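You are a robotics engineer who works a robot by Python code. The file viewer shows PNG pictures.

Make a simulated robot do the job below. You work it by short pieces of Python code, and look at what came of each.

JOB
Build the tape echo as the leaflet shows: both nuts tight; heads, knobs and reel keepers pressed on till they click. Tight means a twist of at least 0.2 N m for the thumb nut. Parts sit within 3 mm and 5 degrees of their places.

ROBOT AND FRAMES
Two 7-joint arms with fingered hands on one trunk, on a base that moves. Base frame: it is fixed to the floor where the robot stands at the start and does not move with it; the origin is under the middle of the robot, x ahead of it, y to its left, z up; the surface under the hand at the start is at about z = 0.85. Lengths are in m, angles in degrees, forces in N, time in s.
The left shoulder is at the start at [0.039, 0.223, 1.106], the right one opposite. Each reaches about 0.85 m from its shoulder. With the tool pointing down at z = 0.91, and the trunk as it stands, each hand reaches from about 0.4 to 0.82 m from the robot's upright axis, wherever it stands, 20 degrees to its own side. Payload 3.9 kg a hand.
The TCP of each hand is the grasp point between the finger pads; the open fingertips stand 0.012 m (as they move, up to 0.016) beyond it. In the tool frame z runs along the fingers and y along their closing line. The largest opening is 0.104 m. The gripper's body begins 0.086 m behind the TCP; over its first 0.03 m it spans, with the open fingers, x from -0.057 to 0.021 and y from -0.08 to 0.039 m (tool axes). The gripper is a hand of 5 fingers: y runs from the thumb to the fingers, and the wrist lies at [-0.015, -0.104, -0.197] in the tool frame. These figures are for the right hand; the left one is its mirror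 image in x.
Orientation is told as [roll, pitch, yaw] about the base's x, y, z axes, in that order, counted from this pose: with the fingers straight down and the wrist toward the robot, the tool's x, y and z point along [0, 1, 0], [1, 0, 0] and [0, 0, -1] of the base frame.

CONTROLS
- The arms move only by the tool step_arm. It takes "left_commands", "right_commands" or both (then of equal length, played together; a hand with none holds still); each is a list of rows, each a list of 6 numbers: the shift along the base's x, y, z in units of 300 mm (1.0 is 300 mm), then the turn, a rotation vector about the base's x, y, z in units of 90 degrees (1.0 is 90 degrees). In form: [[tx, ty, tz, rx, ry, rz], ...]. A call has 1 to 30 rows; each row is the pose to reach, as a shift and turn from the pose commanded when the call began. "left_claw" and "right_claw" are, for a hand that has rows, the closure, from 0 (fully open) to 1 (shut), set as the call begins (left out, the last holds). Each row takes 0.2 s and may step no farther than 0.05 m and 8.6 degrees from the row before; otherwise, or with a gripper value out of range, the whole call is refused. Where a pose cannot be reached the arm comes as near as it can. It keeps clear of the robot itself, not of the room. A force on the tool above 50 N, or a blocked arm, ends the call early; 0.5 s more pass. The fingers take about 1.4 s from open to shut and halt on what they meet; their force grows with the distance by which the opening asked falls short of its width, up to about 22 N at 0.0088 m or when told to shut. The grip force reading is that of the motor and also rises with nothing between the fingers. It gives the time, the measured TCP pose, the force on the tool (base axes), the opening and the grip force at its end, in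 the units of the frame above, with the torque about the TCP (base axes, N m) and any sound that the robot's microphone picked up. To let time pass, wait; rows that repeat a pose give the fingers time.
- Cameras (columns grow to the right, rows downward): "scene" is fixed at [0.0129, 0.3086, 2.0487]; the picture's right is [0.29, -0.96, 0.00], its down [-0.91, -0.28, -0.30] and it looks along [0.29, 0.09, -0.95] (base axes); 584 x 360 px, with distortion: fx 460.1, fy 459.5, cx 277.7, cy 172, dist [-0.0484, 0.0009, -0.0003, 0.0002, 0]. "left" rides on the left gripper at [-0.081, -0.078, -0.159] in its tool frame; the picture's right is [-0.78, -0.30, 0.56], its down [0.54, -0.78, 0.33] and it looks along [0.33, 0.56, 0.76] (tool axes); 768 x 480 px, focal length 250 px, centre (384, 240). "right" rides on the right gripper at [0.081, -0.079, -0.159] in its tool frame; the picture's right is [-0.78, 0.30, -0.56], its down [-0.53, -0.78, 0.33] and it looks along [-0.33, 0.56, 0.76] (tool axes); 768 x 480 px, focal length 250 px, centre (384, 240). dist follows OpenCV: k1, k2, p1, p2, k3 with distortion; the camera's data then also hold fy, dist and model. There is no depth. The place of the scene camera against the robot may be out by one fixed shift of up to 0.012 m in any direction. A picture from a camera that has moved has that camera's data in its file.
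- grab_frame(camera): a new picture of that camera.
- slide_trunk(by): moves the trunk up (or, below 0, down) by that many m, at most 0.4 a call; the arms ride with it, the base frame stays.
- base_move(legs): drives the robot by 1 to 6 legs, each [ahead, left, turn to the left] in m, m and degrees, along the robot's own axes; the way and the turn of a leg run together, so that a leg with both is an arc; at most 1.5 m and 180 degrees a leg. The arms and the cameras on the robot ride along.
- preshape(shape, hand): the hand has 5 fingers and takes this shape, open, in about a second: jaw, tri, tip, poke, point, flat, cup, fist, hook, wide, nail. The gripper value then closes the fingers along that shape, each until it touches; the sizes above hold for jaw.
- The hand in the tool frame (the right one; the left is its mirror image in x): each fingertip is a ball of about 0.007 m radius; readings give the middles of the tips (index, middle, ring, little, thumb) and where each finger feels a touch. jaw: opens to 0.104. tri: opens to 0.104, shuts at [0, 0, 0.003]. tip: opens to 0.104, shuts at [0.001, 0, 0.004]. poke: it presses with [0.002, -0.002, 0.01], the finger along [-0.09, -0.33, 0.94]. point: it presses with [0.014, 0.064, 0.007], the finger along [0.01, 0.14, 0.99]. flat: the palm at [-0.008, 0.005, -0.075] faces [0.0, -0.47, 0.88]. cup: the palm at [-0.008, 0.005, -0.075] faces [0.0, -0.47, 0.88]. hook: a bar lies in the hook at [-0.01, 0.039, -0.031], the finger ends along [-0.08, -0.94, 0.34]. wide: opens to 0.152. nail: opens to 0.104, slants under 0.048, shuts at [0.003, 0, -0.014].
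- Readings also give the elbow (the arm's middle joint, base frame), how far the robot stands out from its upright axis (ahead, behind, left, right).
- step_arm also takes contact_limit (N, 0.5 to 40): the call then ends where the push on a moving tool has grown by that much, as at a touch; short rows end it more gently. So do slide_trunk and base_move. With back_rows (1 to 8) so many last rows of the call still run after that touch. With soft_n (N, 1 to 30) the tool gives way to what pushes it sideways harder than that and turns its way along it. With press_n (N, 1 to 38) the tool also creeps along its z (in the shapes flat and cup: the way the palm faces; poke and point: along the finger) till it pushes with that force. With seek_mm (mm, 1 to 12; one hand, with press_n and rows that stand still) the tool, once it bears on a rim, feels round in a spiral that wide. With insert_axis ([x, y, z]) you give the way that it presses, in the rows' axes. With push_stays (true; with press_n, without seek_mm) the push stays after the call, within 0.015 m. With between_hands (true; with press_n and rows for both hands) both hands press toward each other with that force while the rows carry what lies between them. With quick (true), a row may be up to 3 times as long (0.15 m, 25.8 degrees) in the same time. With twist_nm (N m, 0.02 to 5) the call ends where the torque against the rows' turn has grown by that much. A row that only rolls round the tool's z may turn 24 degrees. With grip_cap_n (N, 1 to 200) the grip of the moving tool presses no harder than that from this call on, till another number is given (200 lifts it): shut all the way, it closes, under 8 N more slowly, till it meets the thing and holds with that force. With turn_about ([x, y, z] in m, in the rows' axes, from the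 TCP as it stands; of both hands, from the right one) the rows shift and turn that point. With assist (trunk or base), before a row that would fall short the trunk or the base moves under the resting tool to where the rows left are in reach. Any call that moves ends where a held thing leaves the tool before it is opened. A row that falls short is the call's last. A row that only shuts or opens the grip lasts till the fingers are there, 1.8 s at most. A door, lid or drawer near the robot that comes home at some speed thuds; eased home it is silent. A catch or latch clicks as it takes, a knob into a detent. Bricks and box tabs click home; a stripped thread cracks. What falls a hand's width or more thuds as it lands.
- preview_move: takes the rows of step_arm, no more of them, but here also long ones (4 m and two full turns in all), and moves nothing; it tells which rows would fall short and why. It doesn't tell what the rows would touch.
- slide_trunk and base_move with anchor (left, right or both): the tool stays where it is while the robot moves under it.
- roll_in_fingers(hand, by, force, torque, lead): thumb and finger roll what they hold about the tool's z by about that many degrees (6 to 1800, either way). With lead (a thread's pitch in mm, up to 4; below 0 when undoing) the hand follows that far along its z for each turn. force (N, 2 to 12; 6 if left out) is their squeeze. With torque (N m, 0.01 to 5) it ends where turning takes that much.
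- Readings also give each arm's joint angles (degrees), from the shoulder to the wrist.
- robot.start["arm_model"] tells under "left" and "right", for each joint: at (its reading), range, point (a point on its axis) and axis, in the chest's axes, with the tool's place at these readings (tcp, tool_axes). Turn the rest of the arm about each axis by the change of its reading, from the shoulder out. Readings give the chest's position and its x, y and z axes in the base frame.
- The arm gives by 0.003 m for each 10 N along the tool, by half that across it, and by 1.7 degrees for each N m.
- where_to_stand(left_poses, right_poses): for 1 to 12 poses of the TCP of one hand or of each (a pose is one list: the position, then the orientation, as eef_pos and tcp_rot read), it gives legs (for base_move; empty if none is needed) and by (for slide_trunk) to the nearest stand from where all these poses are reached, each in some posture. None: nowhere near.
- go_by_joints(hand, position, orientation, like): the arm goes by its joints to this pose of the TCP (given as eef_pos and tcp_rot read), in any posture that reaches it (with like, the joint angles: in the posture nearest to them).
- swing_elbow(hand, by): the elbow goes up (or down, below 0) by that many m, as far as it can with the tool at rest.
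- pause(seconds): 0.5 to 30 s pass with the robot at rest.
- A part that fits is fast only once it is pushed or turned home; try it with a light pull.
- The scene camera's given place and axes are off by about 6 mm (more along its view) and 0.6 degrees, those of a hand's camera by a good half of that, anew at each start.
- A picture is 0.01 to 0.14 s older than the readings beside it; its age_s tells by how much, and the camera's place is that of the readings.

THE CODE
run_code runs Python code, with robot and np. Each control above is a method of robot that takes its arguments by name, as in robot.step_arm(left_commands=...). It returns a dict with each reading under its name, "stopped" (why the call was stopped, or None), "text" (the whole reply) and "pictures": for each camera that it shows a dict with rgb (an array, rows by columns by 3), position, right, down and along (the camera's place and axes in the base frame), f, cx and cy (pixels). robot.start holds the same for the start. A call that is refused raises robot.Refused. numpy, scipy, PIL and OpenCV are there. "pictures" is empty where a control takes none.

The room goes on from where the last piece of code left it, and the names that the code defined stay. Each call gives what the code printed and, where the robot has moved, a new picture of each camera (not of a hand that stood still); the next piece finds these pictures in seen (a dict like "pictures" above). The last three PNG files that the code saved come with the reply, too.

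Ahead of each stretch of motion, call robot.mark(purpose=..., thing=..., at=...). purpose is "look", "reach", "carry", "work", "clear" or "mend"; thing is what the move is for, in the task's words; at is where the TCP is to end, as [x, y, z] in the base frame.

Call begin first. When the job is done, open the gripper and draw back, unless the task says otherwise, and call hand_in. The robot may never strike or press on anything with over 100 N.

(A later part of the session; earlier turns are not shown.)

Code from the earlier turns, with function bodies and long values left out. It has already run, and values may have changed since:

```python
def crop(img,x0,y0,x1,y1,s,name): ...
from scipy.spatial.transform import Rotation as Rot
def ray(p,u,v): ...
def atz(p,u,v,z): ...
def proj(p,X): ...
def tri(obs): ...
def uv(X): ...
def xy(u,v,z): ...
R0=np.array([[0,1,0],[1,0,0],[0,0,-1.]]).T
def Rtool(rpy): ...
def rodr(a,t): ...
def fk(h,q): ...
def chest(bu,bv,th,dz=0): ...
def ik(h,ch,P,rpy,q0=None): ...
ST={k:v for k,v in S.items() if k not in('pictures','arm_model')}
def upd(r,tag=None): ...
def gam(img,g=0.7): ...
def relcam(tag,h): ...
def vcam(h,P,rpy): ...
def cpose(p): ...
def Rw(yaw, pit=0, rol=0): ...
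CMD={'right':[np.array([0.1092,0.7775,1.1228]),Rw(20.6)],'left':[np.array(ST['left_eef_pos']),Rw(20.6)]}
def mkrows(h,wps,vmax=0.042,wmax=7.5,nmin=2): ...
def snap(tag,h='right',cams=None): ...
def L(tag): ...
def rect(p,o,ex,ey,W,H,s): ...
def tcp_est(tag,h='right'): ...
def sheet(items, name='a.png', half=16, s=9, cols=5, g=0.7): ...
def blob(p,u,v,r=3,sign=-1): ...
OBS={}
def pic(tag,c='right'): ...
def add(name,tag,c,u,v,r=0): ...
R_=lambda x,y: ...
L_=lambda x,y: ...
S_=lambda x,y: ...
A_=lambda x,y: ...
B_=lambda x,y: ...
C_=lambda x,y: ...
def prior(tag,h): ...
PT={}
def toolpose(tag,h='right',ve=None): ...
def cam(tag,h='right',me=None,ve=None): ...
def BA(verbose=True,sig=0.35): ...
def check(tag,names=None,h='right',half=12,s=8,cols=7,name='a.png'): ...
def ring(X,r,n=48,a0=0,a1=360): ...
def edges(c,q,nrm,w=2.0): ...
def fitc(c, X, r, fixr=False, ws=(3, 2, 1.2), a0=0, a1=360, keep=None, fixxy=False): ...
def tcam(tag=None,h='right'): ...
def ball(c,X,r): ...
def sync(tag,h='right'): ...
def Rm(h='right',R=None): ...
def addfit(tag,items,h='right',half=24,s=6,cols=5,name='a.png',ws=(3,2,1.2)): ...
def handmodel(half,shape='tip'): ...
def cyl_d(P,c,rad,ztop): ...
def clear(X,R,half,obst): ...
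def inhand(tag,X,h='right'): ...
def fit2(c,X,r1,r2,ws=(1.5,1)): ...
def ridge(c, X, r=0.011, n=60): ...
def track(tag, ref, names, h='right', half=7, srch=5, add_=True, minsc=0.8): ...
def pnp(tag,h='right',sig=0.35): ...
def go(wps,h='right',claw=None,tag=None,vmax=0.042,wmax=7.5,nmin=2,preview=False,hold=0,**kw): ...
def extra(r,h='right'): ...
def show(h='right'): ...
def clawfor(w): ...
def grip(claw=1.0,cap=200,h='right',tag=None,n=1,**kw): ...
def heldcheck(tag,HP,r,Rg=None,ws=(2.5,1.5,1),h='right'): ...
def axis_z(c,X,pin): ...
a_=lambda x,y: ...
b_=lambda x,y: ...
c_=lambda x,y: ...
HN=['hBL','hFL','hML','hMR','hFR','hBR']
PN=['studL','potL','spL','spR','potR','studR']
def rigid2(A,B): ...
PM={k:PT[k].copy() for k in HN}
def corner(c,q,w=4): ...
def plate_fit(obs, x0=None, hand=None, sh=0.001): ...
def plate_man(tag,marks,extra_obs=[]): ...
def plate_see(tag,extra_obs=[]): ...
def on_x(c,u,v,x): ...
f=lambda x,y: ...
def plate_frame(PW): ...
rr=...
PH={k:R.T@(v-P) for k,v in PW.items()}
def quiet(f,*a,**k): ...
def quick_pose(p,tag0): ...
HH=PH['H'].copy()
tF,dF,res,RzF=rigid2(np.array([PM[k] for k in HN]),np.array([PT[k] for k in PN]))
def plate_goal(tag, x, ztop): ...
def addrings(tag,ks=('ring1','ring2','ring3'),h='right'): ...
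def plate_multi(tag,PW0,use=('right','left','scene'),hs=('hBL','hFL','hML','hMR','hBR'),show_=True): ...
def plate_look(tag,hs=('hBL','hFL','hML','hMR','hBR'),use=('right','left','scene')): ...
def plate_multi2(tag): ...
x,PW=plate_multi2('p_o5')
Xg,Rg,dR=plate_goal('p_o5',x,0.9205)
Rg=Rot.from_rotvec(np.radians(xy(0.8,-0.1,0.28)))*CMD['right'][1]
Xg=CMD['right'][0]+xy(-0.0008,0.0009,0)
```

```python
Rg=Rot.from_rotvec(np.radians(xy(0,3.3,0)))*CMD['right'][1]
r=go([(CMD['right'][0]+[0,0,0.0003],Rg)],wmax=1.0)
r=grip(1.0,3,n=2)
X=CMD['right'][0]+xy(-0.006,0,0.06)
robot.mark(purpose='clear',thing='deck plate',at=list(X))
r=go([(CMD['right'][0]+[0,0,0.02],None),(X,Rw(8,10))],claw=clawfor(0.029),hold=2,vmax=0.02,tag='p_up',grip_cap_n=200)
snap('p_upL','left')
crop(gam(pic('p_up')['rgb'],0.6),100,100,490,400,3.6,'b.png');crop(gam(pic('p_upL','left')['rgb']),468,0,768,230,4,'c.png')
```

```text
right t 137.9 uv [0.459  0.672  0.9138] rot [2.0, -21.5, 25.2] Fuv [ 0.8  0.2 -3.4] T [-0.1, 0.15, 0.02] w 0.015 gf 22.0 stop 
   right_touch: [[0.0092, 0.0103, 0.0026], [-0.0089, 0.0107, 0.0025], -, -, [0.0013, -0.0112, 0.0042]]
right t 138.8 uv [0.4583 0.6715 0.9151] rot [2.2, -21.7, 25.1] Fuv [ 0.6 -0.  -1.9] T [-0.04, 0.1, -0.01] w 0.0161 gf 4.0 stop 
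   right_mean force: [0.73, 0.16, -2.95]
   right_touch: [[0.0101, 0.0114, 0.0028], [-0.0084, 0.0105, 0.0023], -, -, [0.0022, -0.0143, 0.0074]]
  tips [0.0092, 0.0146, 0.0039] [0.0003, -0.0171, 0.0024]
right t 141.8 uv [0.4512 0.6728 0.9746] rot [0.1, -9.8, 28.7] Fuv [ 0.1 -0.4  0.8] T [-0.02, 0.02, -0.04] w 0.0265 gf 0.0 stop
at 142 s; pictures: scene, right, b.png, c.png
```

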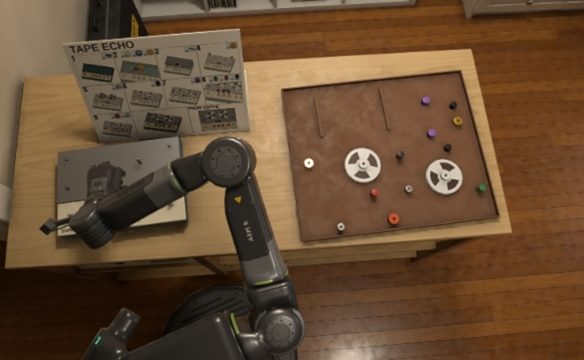

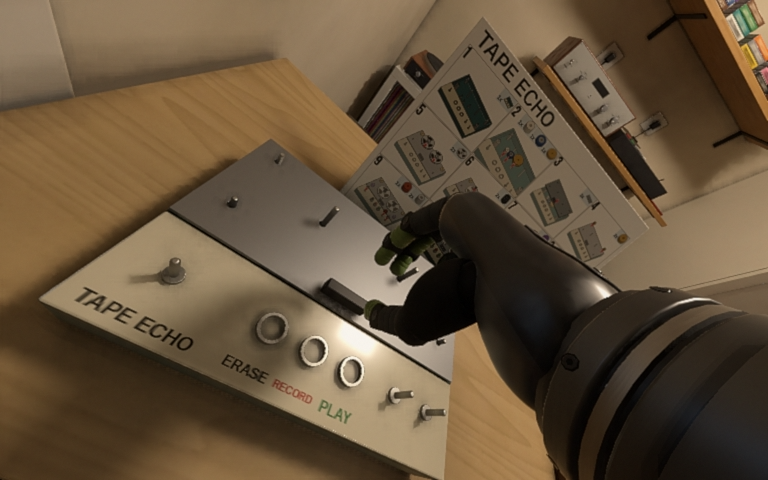

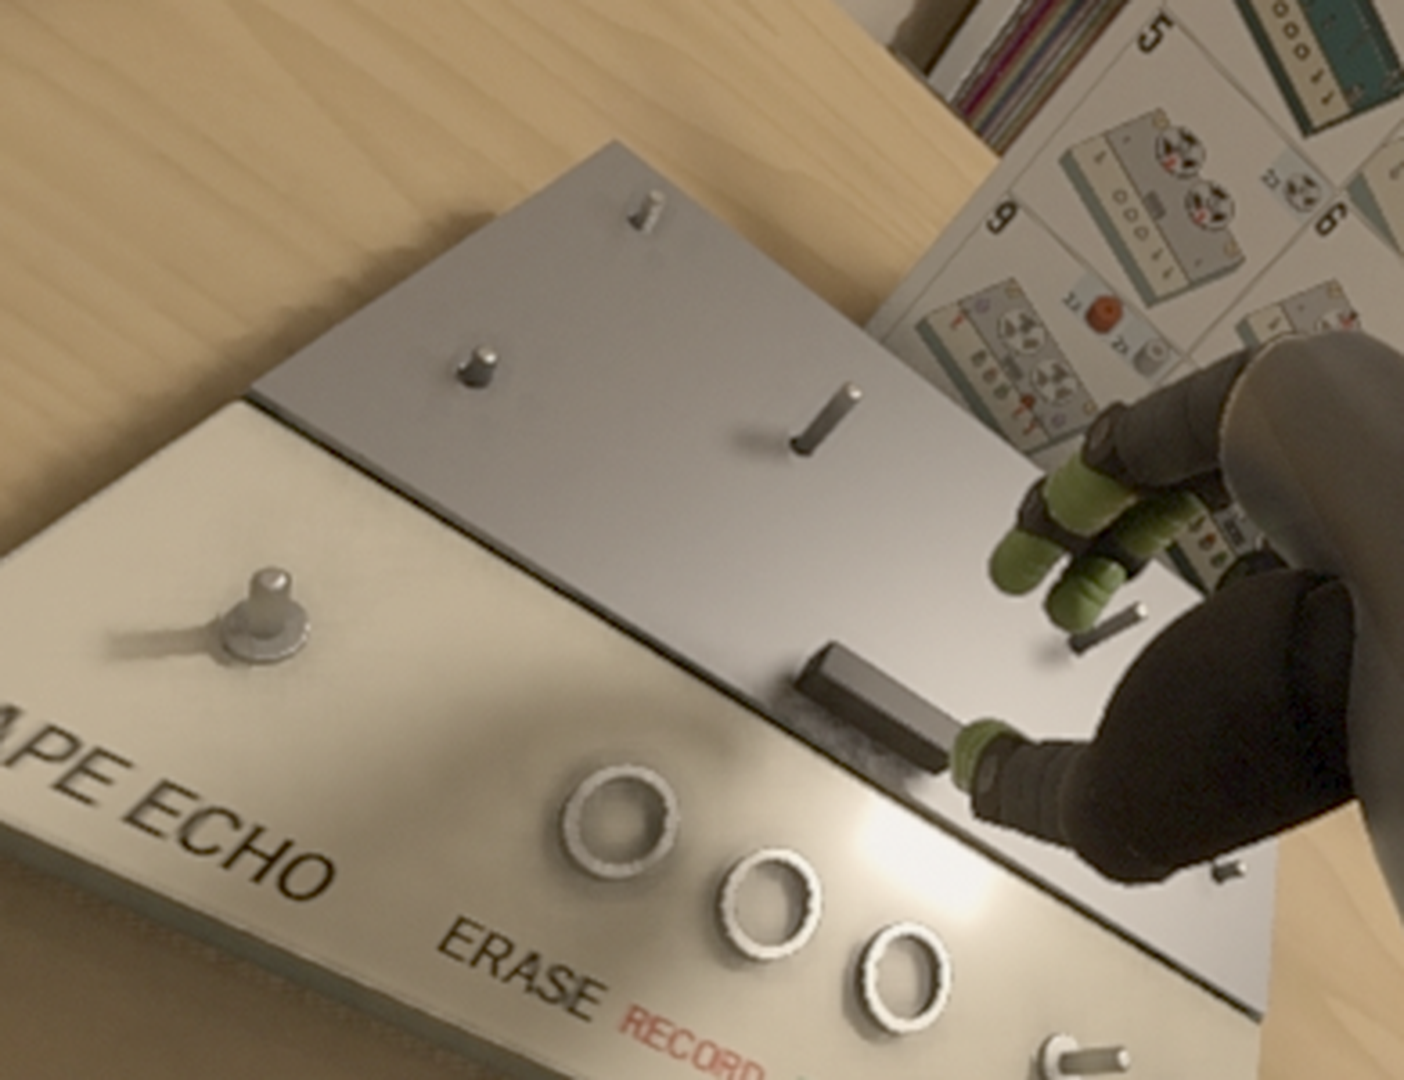

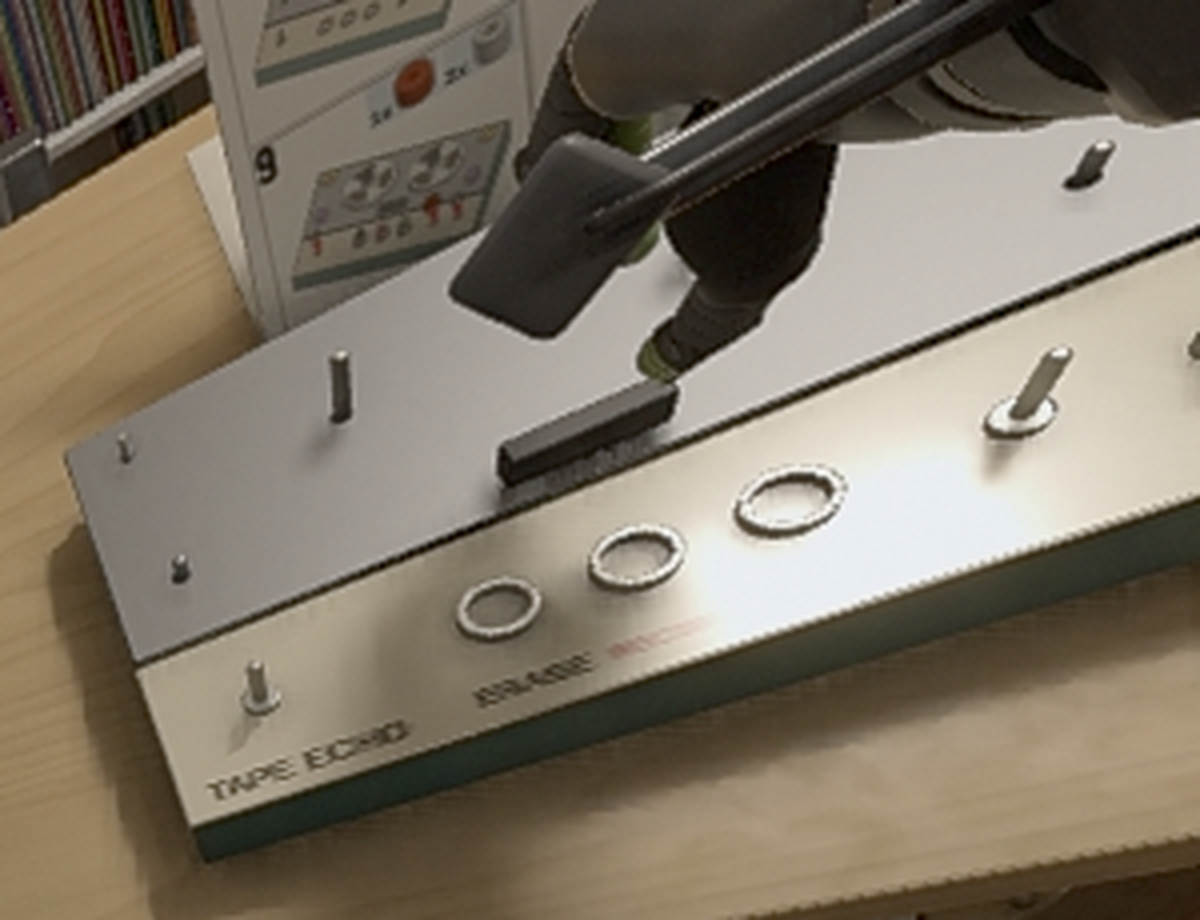

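```python
addrings('p_up')
print(check('p_up',['spL','spR','potL','potR','studL','gL','pP','cFL','cFR','cPR'],half=10,s=8,cols=10))
c=cam('p_up');cl=dict(cam('standA','left'));cl['rgb']=pic('p_upL','left')['rgb'];cl['cy']+=0.13
it=[]
PG={k:np.r_[RzF@v[:2]+dF,v[2]-PM['hFL'][2]+0.898] for k,v in PM.items()}
for k in('pFL','pBL','pFR'):
    it.append((k,c,*proj(c,PG[k]),[proj(c,np.array([PG[k]+[0,0,d] for d in(-0.004,0,0.004)]))]))
for k in('pFL','pBL'):
    it.append((k,cl,*proj(cl,PG[k]),[proj(cl,np.array([PG[k]+[0,0,d] for d in(-0.004,0,0.004)]))]))
for k in('potL','spL','studL','spR','potR'):
    it.append((k,c,*proj(c,PT[k]-[0,0,0.01]),[proj(c,ring(np.r_[PT[k][:2],0.898],0.0037,14))]))
sheet(it,'b.png',half=14,s=10,cols=5)
```

```text
{'spL': array([337.2, 207.3]), 'spR': array([417.5, 268.7]), 'potL': array([235.5, 197.2]), 'potR': array([445.6, 340. ]), 'studL': array([282.7, 153.5]), 'gL': array([175.9, 259.3]), 'pP': array([412.5, 393.2]), 'cFL': array([ 38.4, 298.1]), 'cPR': array([449.6, 383.8])}
at 142 s; pictures: a.png, b.png
```

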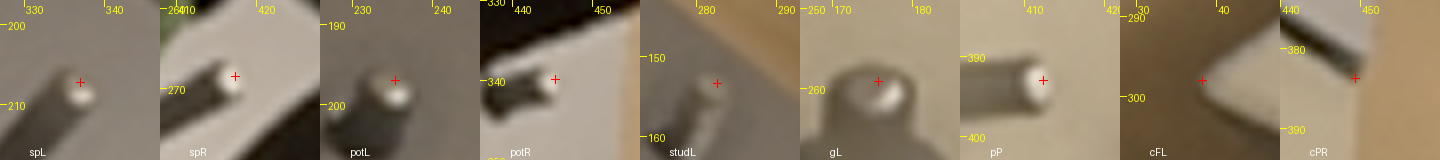

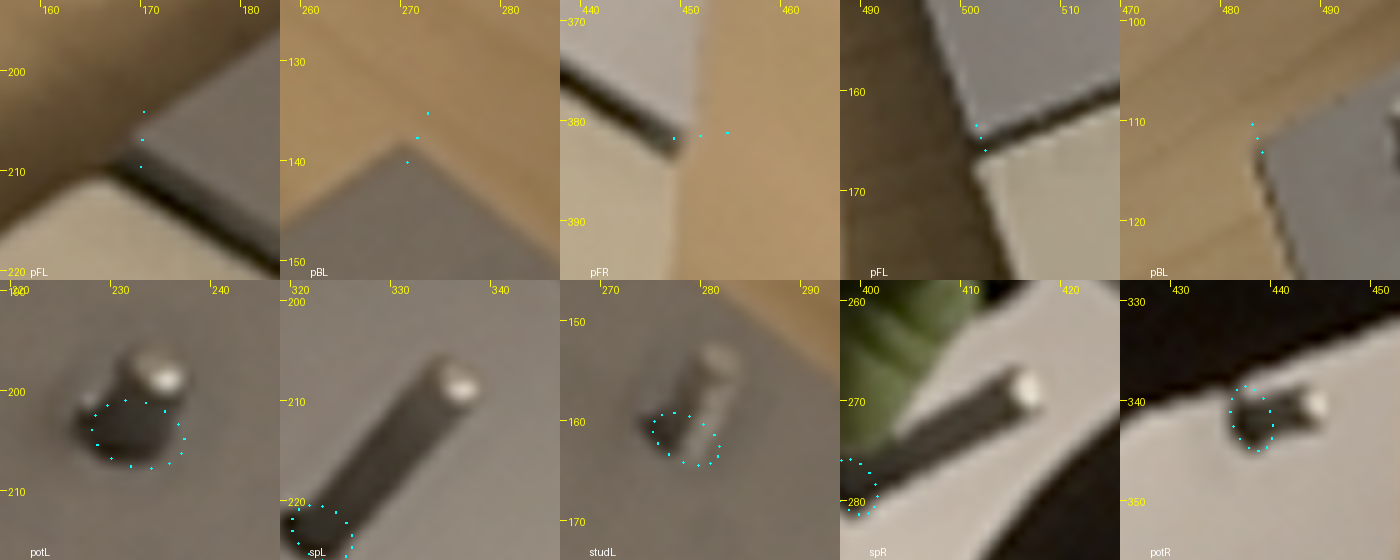

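```python
for k,q in {'spL':(336.9,208.0),'spR':(416.9,269.0),'potL':(235.1,198.0),'potR':(445.0,340.4),'studL':(282.0,153.9),'gL':(175.5,260.0),'pP':(412.0,393.4),'cFL':(38.2,298.8)}.items(): add(k,'p_up','right',*q)
for t in('p_o3','p_o4','p_o5'):
    for k in OBS: OBS[k].pop((t,'right'),None)
for k in('nut1',):
    for t in('p_hov2','p_set','p_grip'): pass
BA(False);sync('p_up')
P,R=toolpose('p_up');CMD['right'][1]=Rot.from_matrix(R@R0.T)
N1=uv(PT['nut1']);print(N1,uv(PT['studL']),uv(PT['studR']))
robot.mark(purpose='reach',thing='first thumb nut',at=list(xy(N1[0],N1[1],0.867)))
r=upd(robot.preshape(shape='tip',hand='right'))
r=go([(xy(0.51,0.42,0.985),Rw(2,3)),(xy(N1[0],N1[1]+0.015,0.935),Rw(-8)),(xy(N1[0],N1[1],0.895),Rw(-8))],claw=clawfor(0.040),tag='n1_hov')
addfit('n1_hov',[('nut1',.0125),('reel1',.0118),('guide1',.009),('red',.0088)],ws=(3,2,1),half=30,s=5,cols=5);pnp('n1_hov')
c=cam('n1_hov');X,rr,_=fitc(c,PT['nut1'],.0125)
sheet([(str(z),c,*proj(c,X),[proj(c,ring(np.r_[X[:2],z],rr,40))]) for z in(0.854,0.856,X[2])],'b.png',half=26,s=9,g=0.5)
```

```text
right [ 2.5 -3.9 -1.2] [ 0.38  0.23 -0.09] sd [0.3 0.3 0.7]
left [-0.6 -1.1 -2.8] [-0.09  0.22  0.14] sd [0.8 0.9 1. ]
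scene [ 0.3  3.8 -1.7] [-0.15  0.41 -0.1 ] sd [3.3 3.1 1.5]
('w_up', 'right') rms 0.32 [('gL', array([-0.9, -0.3]))] [-0.  -0.4 -0.5]
sync [-0.7  0.1  1.1] rot err [ 0.05  0.27 -0.27]
[0.5099 0.1744 0.8681] [0.5563 0.8183 0.9123] [0.5744 0.5434 0.9123]
right t 146.9 uv [0.5112 0.175  0.8947] rot [-0.5, 0.1, 13.3] Fuv [ 0.3 -0.6  0.3] T [0.01, -0.03, 0.01] w 0.0394 gf 0.1 stop 
nut1 [ 0.4 -0.1  0. ] 25.4
reel1 [0.2 0.7 0. ] 22.3
Traceback (most recent call last):
  File "code77", line 13, in <module>
    addfit('n1_hov',[('nut1',.0125),('reel1',.0118),('guide1',.009),('red',.0088)],ws=(3,2,1),half=30,s=5,cols=5);pnp('n1_hov')
    ~~~~~~^^^^^^^^^^^^^^^^^^^^^^^^^^^^^^^^^^^^^^^^^^^^^^^^^^^^^^^^^^^^^^^^^^^^^^^^^^^^^^^^^^^^^^^^^^^^^^^^^^^^^^^
  File "code20", line 5, in addfit
    X,r,e=fitc(c,PT[k],r0,ws=ws);q=proj(c,X);add(k,tag,h,*q);print(k,(uv(X-PT[k])*1000).round(1),round(r*2000,1))
          ~~~~^^^^^^^^^^^^^^^^^^
  File "code17", line 24, in fitc
    e,st=edges(c,q[ok],n[ok],w);Wp=np.array([atz(c,*p,X[2]) for p in e]);wt=np.clip(st/np.median(st),0,1)
         ~~~~~^^^^^^^^^^^^^^^^^
  File "code17", line 10, in edges
    x0,y0=np.maximum(np.floor(pts.reshape(-1,2).min(0)).astype(int)-4,0);x1,y1=np.ceil(pts.reshape(-1,2).max(0)).astype(int)+5
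                              ~~~~~~~~~~~~~~~~~~~~~^^^
ValueError: zero-size array to reduction operation minimum which has no identity
at 147 s; pictures: scene, right
```

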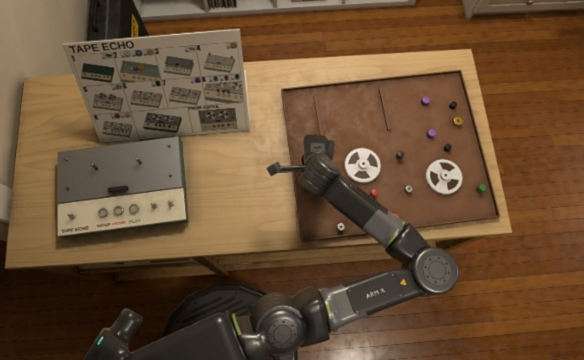

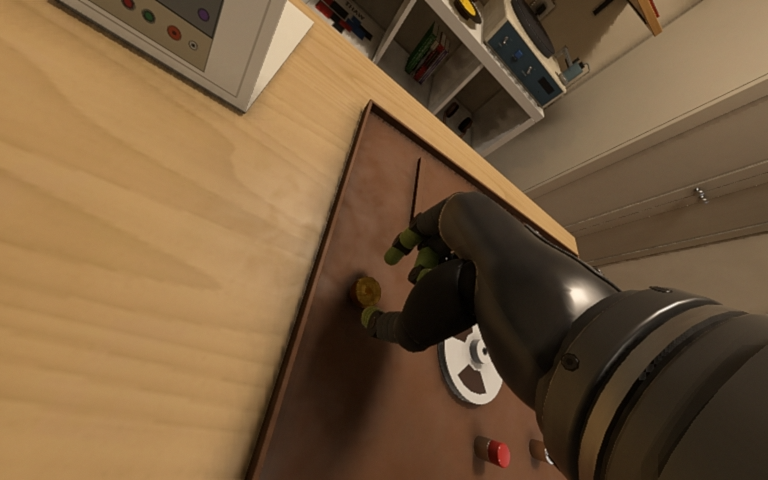

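```python
def inview(c,X,m=6):
    q=proj(c,X);return (X-c['position'])@c['along']>0.03 and m<q[0]<767-m and m<q[1]<479-m
def addfit(tag,items,h='right',half=24,s=6,cols=5,name='a.png',ws=(3,2,1.2)):
    c=cam(tag,h);it=[]
    for k,r0 in items:
        if not inview(c,PT[k]): print(k,'out');continue
        X,r,e=fitc(c,PT[k],r0,ws=ws);q=proj(c,X);ok=abs(r-r0)<0.0007
        if ok: add(k,tag,h,*q)
        else: OBS[k].pop((tag,h),None)
        print(k,(uv(X-PT[k])*1000).round(1),round(r*2000,1),'' if ok else 'DROPPED',end=' | ')
        it.append((k,c,*q,[proj(c,ring(X,r,30)),q]))
    print();sheet(it,name,half=half,s=s,cols=cols)
OBS['reel1'].pop(('n1_hov','right'))
addfit('n1_hov',[('nut1',.0125),('red',.0088)],ws=(3,2,1),half=30,s=5,cols=5);pnp('n1_hov')
c=cam('n1_hov');X,rr,_=fitc(c,PT['nut1'],.0125)
sheet([(str(z),c,*proj(c,X),[proj(c,ring(np.r_[X[:2],z],rr,40))]) for z in(0.854,0.856,X[2])],'b.png',half=26,s=9,g=0.45)
```

```text
nut1 [ 0.4 -0.1  0. ] 25.4  | red [ 0.3 -1.5  0. ] 17.5  | 
pnp [-0.3 -0.  -0.6] [ 0.03 -0.01 -0.02] {'nut1': [0.2, 0.0], 'red': [-0.3, 0.1]}
at 147 s; pictures: a.png, b.png
```

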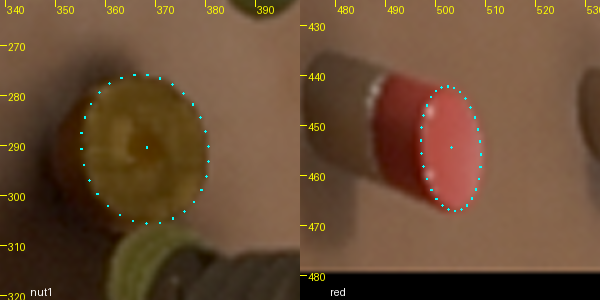

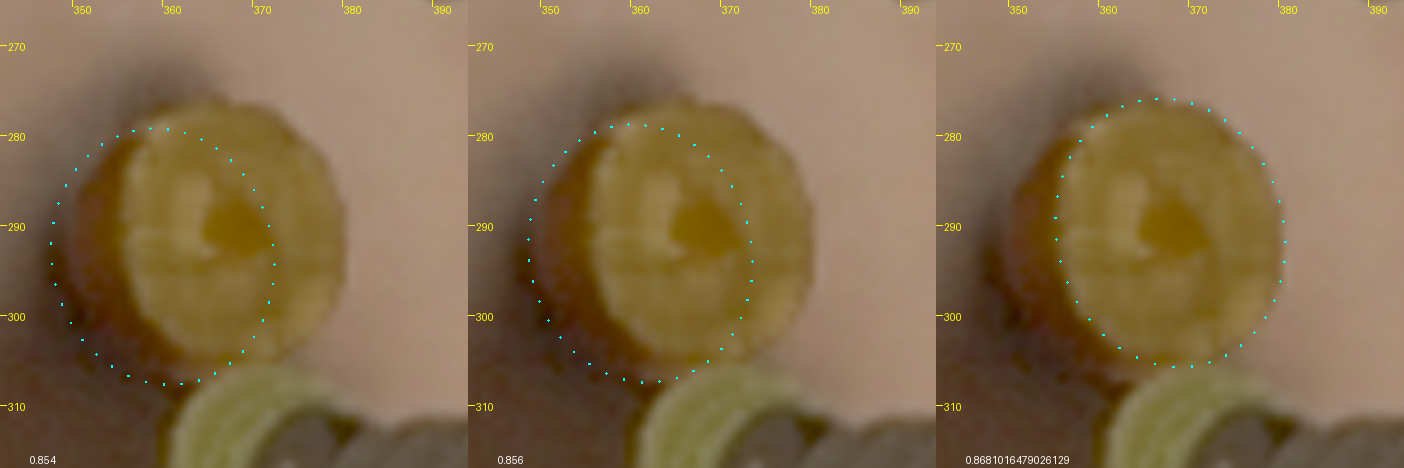

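```python
sync('n1_hov');CMD['right'][1]=Rot.from_matrix(toolpose('n1_hov')[1]@R0.T)
PIN=np.array([0.0003,0.0,0]);R=Rw(-8)
Xg=np.r_[X[:2],0.8672]-Rm(R=R)@PIN
r=go([(Xg+[0,0,0.012],R),(Xg,R)],vmax=0.012,contact_limit=4)
r=grip(1.0,12,tag='n1_grip')
addfit('n1_grip',[('red',.0088)],ws=(3,2,1),half=30,s=5,cols=5);pnp('n1_grip')
c=cam('n1_grip');Xf,rf,_=fitc(c,PT['nut1'],0.0125);HP=inhand('n1_grip',Xf);print(uv(Xf),rf,HP)
sheet([('n',c,385,283,[proj(c,ring(Xf,rf,40)),proj(c,Xf),proj(c,ring(Xf-[0,0,.01],rf,40))])],'b.png',half=35,s=9,g=0.45)
R=Rw(50);Hh=0.014;X=PT['studL']+[0,0,Hh+0.012]-Rm(R=R)@HP
w=[(CMD['right'][0]+[0,0,0.06],None),(xy(0.53,0.45,1.0),Rw(20)),(X+xy(-0.005,-0.04,0.05),Rw(47)),(X+[0,0,0.02],R),(X,R)]
go(w+[(X-[0,0,0.028],R)],preview=True)
```

```text
sync [ 2.   0.3 -1.2] rot err [-0.35  0.08  0.28]
right t 148.5 uv [0.5083 0.1744 0.8668] rot [0.0, 0.2, 12.7] Fuv [ 0.9  0.3 -0.9] T [0.02, -0.02, 0.02] w 0.0394 gf 0.1 stop 
right t 150.2 uv [0.5084 0.1744 0.8671] rot [0.1, 0.1, 12.7] Fuv [-0.1  0.7  0. ] T [0.01, -0.03, -0.02] w 0.019 gf 12.0 stop 
   right_mean force: [-0.15, 0.02, 0.28]
   right_touch: [[0.0004, 0.0123, 0.0041], -, -, -, [0.0013, -0.0128, 0.0026]]
  tips [-0.0008, 0.0162, 0.004] [-0.0002, -0.0175, 0.0022]
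red [-0.2 -2.   0. ] 17.6  | 
pnp [ 0.1  0.4 -0.7] [ 0.02 -0.   -0.  ] {'red': [-0.1, 0.0]}
[0.5083 0.1756 0.8681] 0.012687122128756638 [ 0.0009 -0.0004 -0.0013]
21 every row is in reach
at 150 s; pictures: scene, right, a.png, b.png
```

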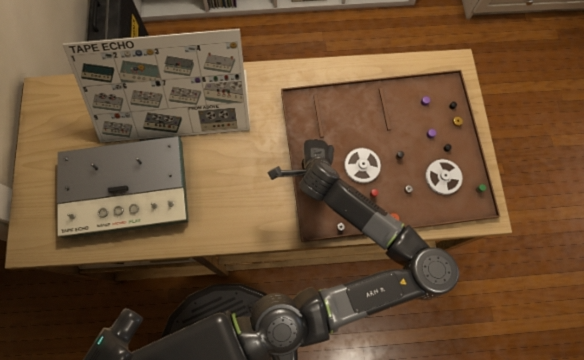

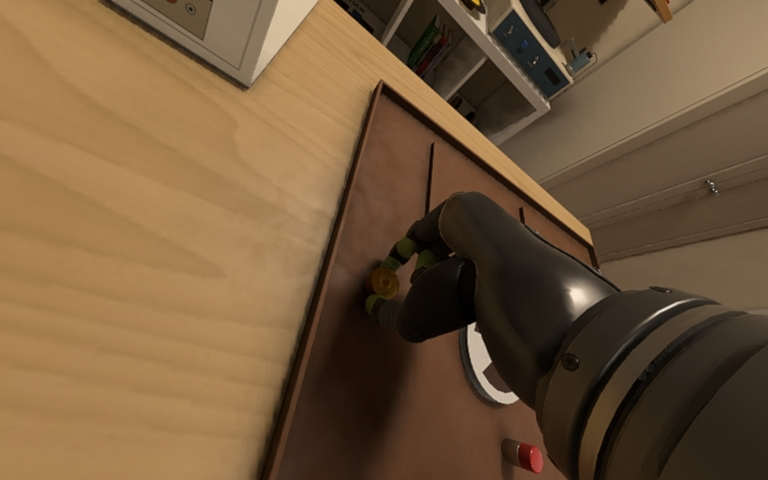

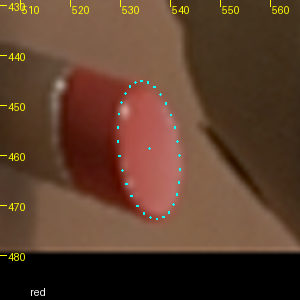

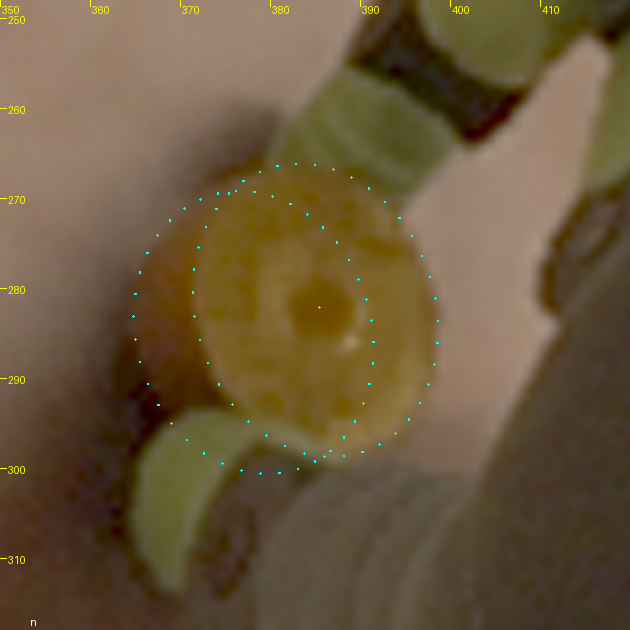

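```python
robot.mark(purpose='carry',thing='first thumb nut to the left stud',at=list(X-[0,0,0.015]))
sync('n1_grip')
r=go(w,tag='n1_pin');print(r['right_joint angles'])
print(check('n1_pin',['studL','potL','spL','spR','gL','ring1','ring2','ring3','cFL','pP'],half=12,s=7,cols=9))
Xf,d=heldcheck('n1_pin',HP,0.0127);c=cam('n1_pin')
sheet([('n',c,378,286,[proj(c,ring(Xf,0.0127,40)),proj(c,Xf),proj(c,ring(PT['studL'],0.003,12))])],'b.png',half=35,s=9,g=0.5)
```

```text
sync [-1.2  0.3 -0.4] rot err [ 0.2   0.18 -0.27]
right t 155.4 uv [0.5549 0.8166 0.9385] rot [0.0, -0.1, 70.9] Fuv [ 0.4  0.2 -0.8] T [0.03, 0.02, -0.02] w 0.0189 gf 12.0 stop 
   right_touch: [[0.0001, 0.0121, 0.004], -, -, -, [0.0012, -0.0119, 0.0029]]
[102.1, -3.4, -97.3, 50.9, -98.0, 54.8, -149.6]
{'studL': array([370.3, 286.7]), 'potL': array([271.3, 324.7]), 'spL': array([379.7, 412. ]), 'gL': array([ 98.3, 408.7])}
held: shift [-0.3 -0.3 -0. ] d 25.4
at 155 s; pictures: scene, right, a.png, b.png
```

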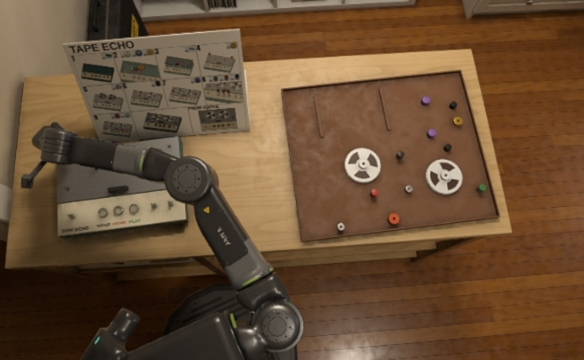

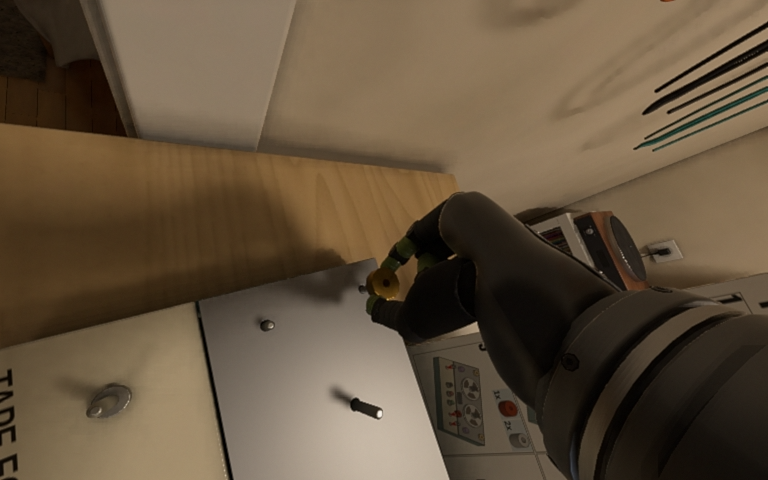

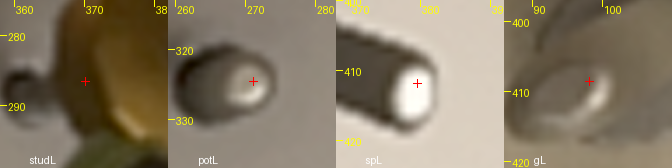

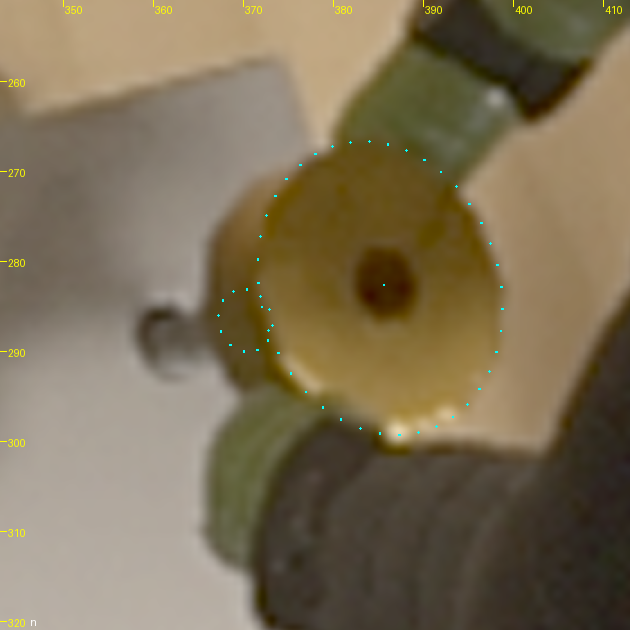

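```python
for k,q in {'potL':(270.5,324.9),'spL':(379.3,413.1),'gL':(95.6,411.4)}.items(): add(k,'n1_pin','right',*q)
pnp('n1_pin');Xf,d=heldcheck('n1_pin',HP,0.0127);c=cam('n1_pin');print('stud base seen',uv(atz(c,362.3,288.7,0.898)),uv(PT['studL']))
HP=inhand('n1_pin',Xf);D=PT['studL']-Xf;print(uv(D)*1000)
sync('n1_pin');z0=CMD['right'][0][2];X=CMD['right'][0]+[D[0],D[1],0]
r=go([(X-[0,0,0.003],None),(X-[0,0,0.027],None)],vmax=0.003,contact_limit=3.5,tag='n1_down')
def locate(tag,ref,ks):
    track(tag,ref,ks,half=5);pnp(tag)
locate('n1_down','n1_pin',['potL','spL','gL'])
Xf,d=heldcheck('n1_down',HP,0.0127);print('nut top',uv(Xf),'stud',uv(PT['studL']))
crop(gam(pic('n1_down')['rgb'],0.5),340,245,420,325,9,'a.png')
```

```text
pnp [ 0.7  0.3 -0.5] [-0.   -0.02 -0.06] {'potL': [-0.1, 0.7], 'spL': [0.1, 0.1], 'gL': [-0.0, -0.5]}
held: shift [-0.3 -0.3 -0. ] d 25.4
stud base seen [0.557  0.8194 0.898 ] [0.5563 0.8183 0.9123]
[  1.5292   1.1426 -25.7119]
sync [-1.6 -0.7 -0.3] rot err [ 0.1   0.02 -0.13]
!! off by [ 1.7 -0.6  6.3]
right t 158.2 uv [0.5589 0.8179 0.916 ] rot [0.0, -0.1, 70.9] Fuv [-1.3 -0.5  1.3] T [0.0, 0.01, -0.01] w 0.019 gf 12.1 stop stopped in row 11 (right hand): the force on the tool changed by as much as was asked; the
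   right_touch: [[0.0001, 0.0117, 0.0043], -, -, -, [0.0016, -0.0126, 0.0024]]
{'potL': ([0.0, 0.75], 0.98), 'spL': ([-0.25, 0.75], 0.99), 'gL': ([1.0, 1.0], 0.98)}
pnp [-0.1  0.4  0.4] [-0.02 -0.01 -0.04] {'potL': [0.0, 0.9], 'spL': [0.3, -0.1], 'gL': [-0.2, -0.4]}
held: shift [ 0. -0. -0.] d 25.3
nut top [0.557  0.8186 0.917 ] stud [0.5563 0.8183 0.9123]
at 158 s; pictures: scene, right, a.png
```

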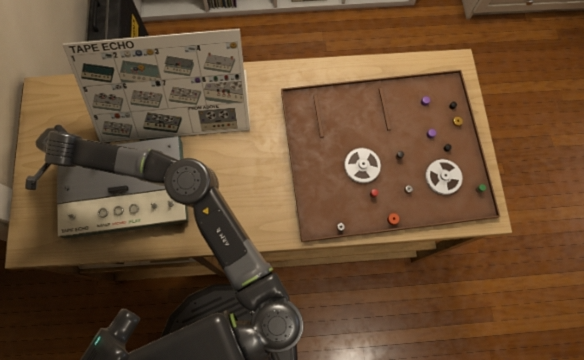

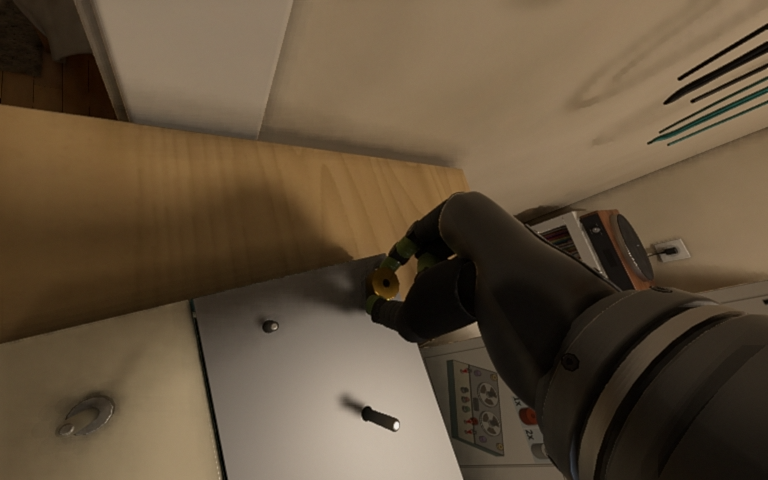

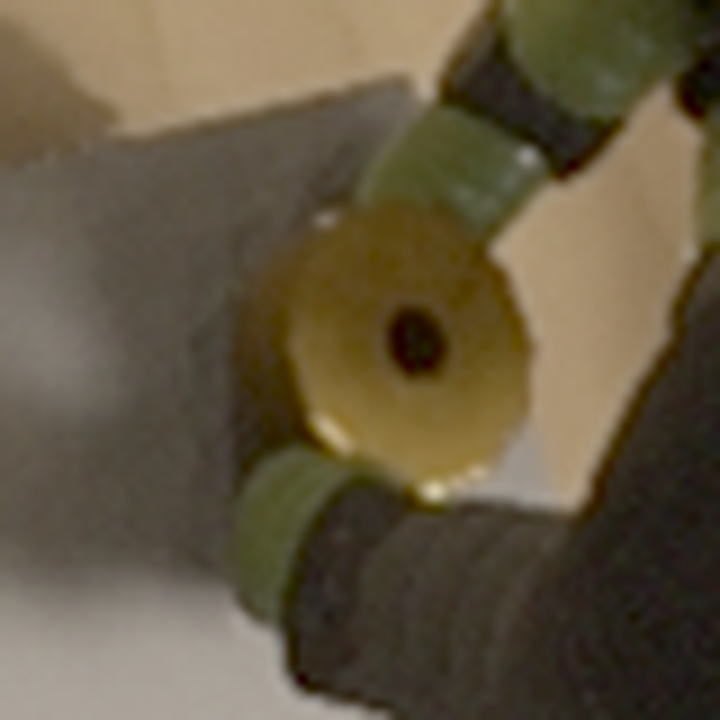

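```python
robot.mark(purpose='work',thing='screw the left thumb nut tight',at=list(np.r_[PT['studL'][:2],0.911]))
r=upd(robot.roll_in_fingers(hand='right',by=360,force=6,torque=0.25,lead=2.0));show();extra(r)
snap('n1_r1');locate('n1_r1','n1_down',['potL','spL','gL'])
def nutz(tag,pin,z,r0=0.0127):
    c=cam(tag);X,rr,_=fitc(c,np.r_[PT[pin][:2],z],r0,ws=(3,2,1));zz,e_=axis_z(c,X,PT[pin]);print('top z',round(zz,4),'side',round(e_*1000,1),'d',round(rr*2000,1),'tcp',uv(toolpose(tag)[0]))
    sheet([(tag,c,385,283,[proj(c,ring(X,rr,40)),proj(c,X)])],'a.png',half=40,s=8,g=0.5);return zz
nutz('n1_r1','studL',0.915)
```

```text
right t 176.8 uv [0.5585 0.8182 0.9154] rot [-0.1, -0.1, 70.9] Fuv [-0.6  1.  -0.4] T [-0.02, -0.04, -0.02] w 0.0249 gf 0.1 stop 
   fingers rolled: 361.0
   strokes: 9
{'potL': ([0.25, 0.75], 0.98), 'spL': ([1.0, 0.75], 1.0), 'gL': ([-0.75, 2.25], 0.98)}
pnp [ 0.   0.4 -0.5] [-0.   -0.02 -0.07] {'potL': [0.1, 0.9], 'spL': [0.1, 0.0], 'gL': [-0.1, -0.5]}
top z 0.9169 side 0.5 d 25.6 tcp [0.5587 0.8186 0.9139]
at 177 s; pictures: scene, right, a.png
```

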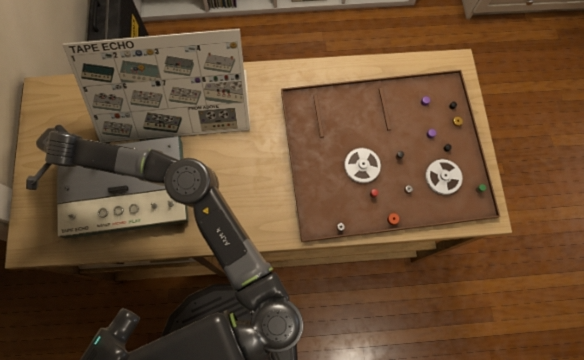

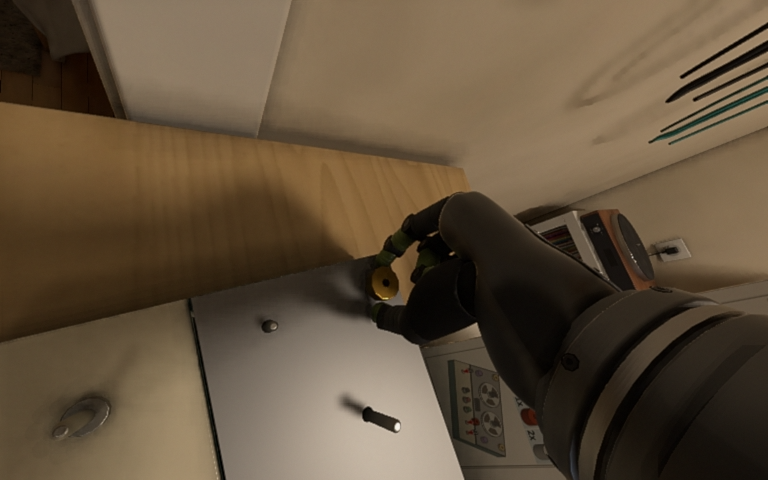

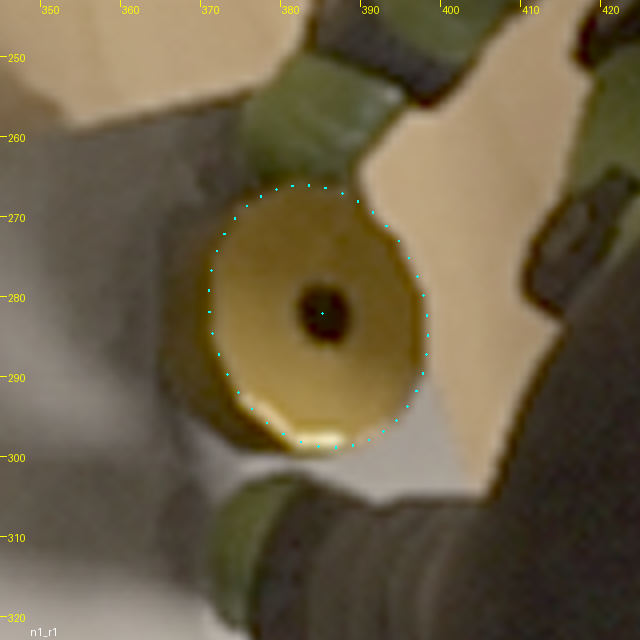

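```python
nutz('n1_down','studL',0.917);nutz('n1_r1','studL',0.915);print(ST['right_fingertips'])
snap('n1_r1L','left')
cl=pic('n1_r1L','left');crop(gam(cl['rgb'],0.6),475,80,535,140,12,'b.png')
print(r['text'][-400:])
```

```text
top z 0.9181 side 0.2 d 25.3 tcp [0.558  0.8187 0.9157]
top z 0.9169 side 0.5 d 25.6 tcp [0.5587 0.8186 0.9139]
[[0.006, 0.0189, 0.0049], [-0.0081, -0.0028, -0.0515], [-0.0244, -0.0053, -0.0597], [-0.0359, -0.0074, -0.0648], [-0.007, -0.0216, 0.0031]]
ht_joint angles: [99.9, -3.9, -98.2, 49.7, -99.0, 52.8, -149.8]
right_elbow: [0.2179, 0.5541, 1.128]
trunk travel left (down, up): [-0.227, 0.165]
robot x, y, heading: [-0.1788, 0.4517, 41.6]
stands out: [0.698, 0.404, 0.611, 0.279]
chest position: [-0.1796, 0.4517, 1.1104]
chest axes: [[0.7441, 0.6607, -0.099], [-0.6641, 0.7476, -0.0023], [0.0726, 0.0675, 0.9951]]
fingers rolled: 361.0
strokes: 9
at 177 s; pictures: a.png, b.png
```

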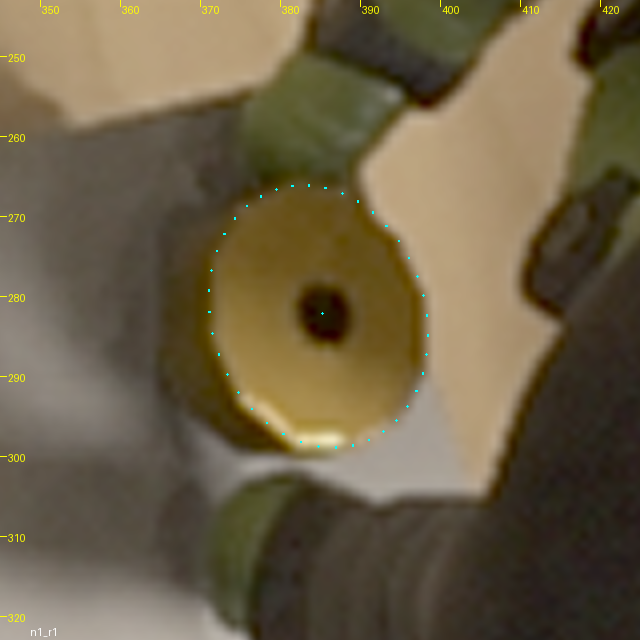

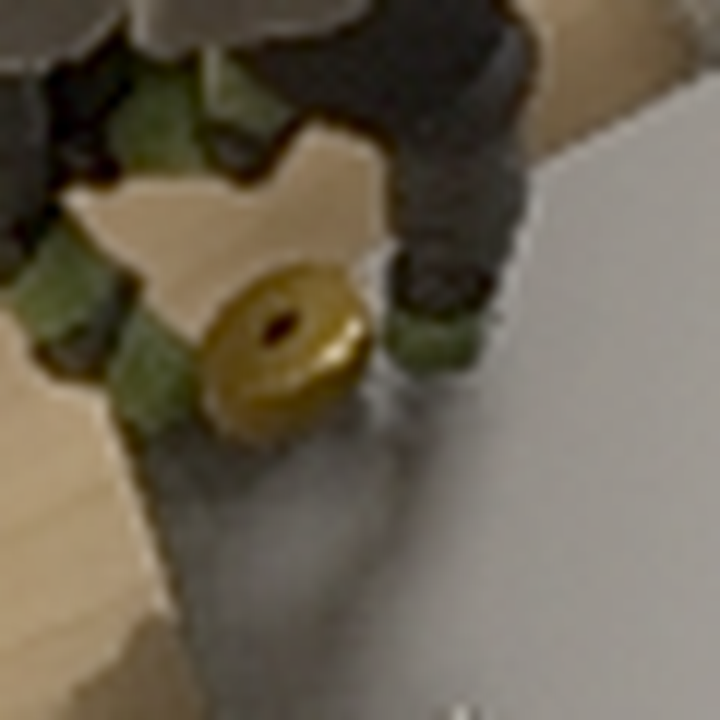

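```python
def leftz(tag,pin,z):
    cl=dict(cam('standA','left'));cl['rgb']=pic(tag,'left')['rgb'];q=blob(cl,*proj(cl,np.r_[PT[pin][:2],z]),3);zz,e_=axis_z(cl,atz(cl,*q,z),PT[pin]);print('left cam z',round(zz,4),round(e_*1000,1),np.round(q,2))
leftz('n1_r1L','studL',0.917)
r=upd(robot.roll_in_fingers(hand='right',by=720,force=6,torque=0.25,lead=1.4));show();extra(r)
snap('n1_r2',cams=['right','left']);locate('n1_r2','n1_r1',['potL','spL','gL'])
nutz('n1_r2','studL',0.914);leftz('n1_r2','studL',0.914)
```

```text
left cam z 0.9166 0.4 [497.76 106.9 ]
right t 216.9 uv [0.5597 0.8184 0.912 ] rot [-0.1, -0.1, 70.9] Fuv [-0.5  0.2  0.8] T [0.0, -0.01, -0.02] w 0.0273 gf 0.1 stop 
   right_mean force: [0.2, -2.06, 0.13]
   right_touch: [-, -, -, -, [-0.0028, -0.0246, 0.0116]]
   fingers rolled: 719.0
   strokes: 19
{'potL': ([1.0, 0.25], 0.99), 'spL': ([0.5, -0.25], 1.0), 'gL': ([2.75, -0.25], 0.98)}
pnp [-0.5  0.1  0.2] [-0.01 -0.01 -0.05] {'potL': [0.0, 0.8], 'spL': [0.2, -0.0], 'gL': [-0.1, -0.4]}
top z 0.914 side 0.4 d 25.5 tcp [0.5584 0.8186 0.9121]
left cam z 0.9151 0.4 [497.96 107.5 ]
at 217 s; pictures: scene, a.png
```

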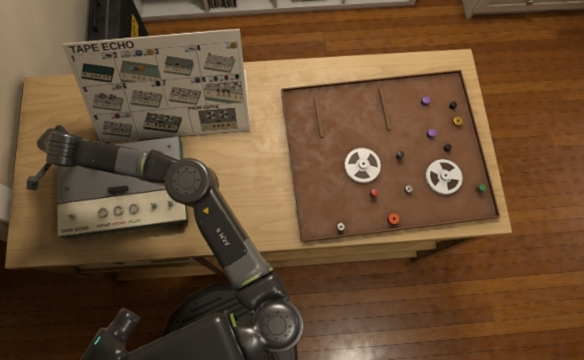

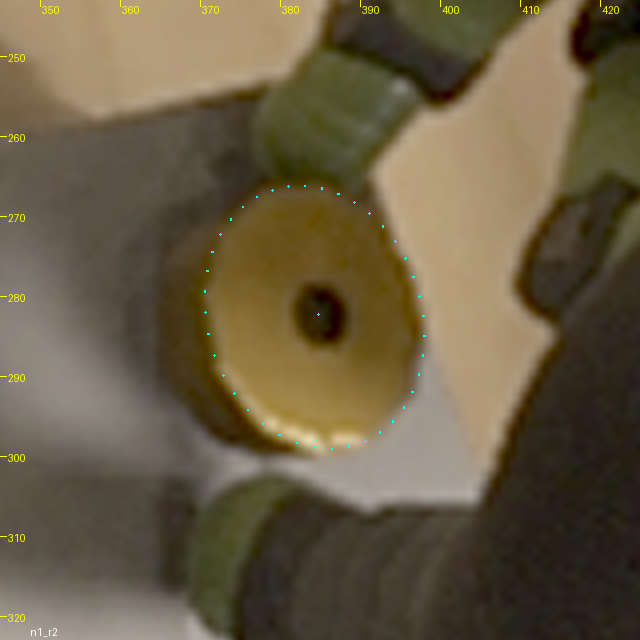

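```python
r=upd(robot.roll_in_fingers(hand='right',by=900,force=6,torque=0.27,lead=0.05));show();extra(r)
snap('n1_r3',cams=['right','left']);locate('n1_r3','n1_r2',['potL','spL','gL'])
nutz('n1_r3','studL',0.913);leftz('n1_r3','studL',0.913)
```

```text
right t 230.4 uv [0.5584 0.8189 0.9121] rot [0.3, 0.1, 41.2] Fuv [0.1 1.7 3.2] T [0.09, -0.01, 0.12] w 0.0216 gf 8.9 stop the arm has no room for the strokes
   right_touch: [[0.0015, 0.0103, 0.0056], -, -, -, [-0.0025, -0.0143, 0.0041]]
   fingers rolled: 84.0
   strokes: 3
{'potL': ([-0.25, -0.25], 0.9), 'spL': ([0.25, 0.5], 0.94)}
pnp [ 0.1 -0.4 -0.4] [0.   0.01 0.06] {'potL': [0.2, 0.6], 'spL': [-0.2, -0.6]}
top z 0.914 side 0.1 d 25.2 tcp [0.5585 0.8195 0.9112]
left cam z 0.9163 1.2 [497.36 107.24]
at 230 s; pictures: scene, right, a.png
```

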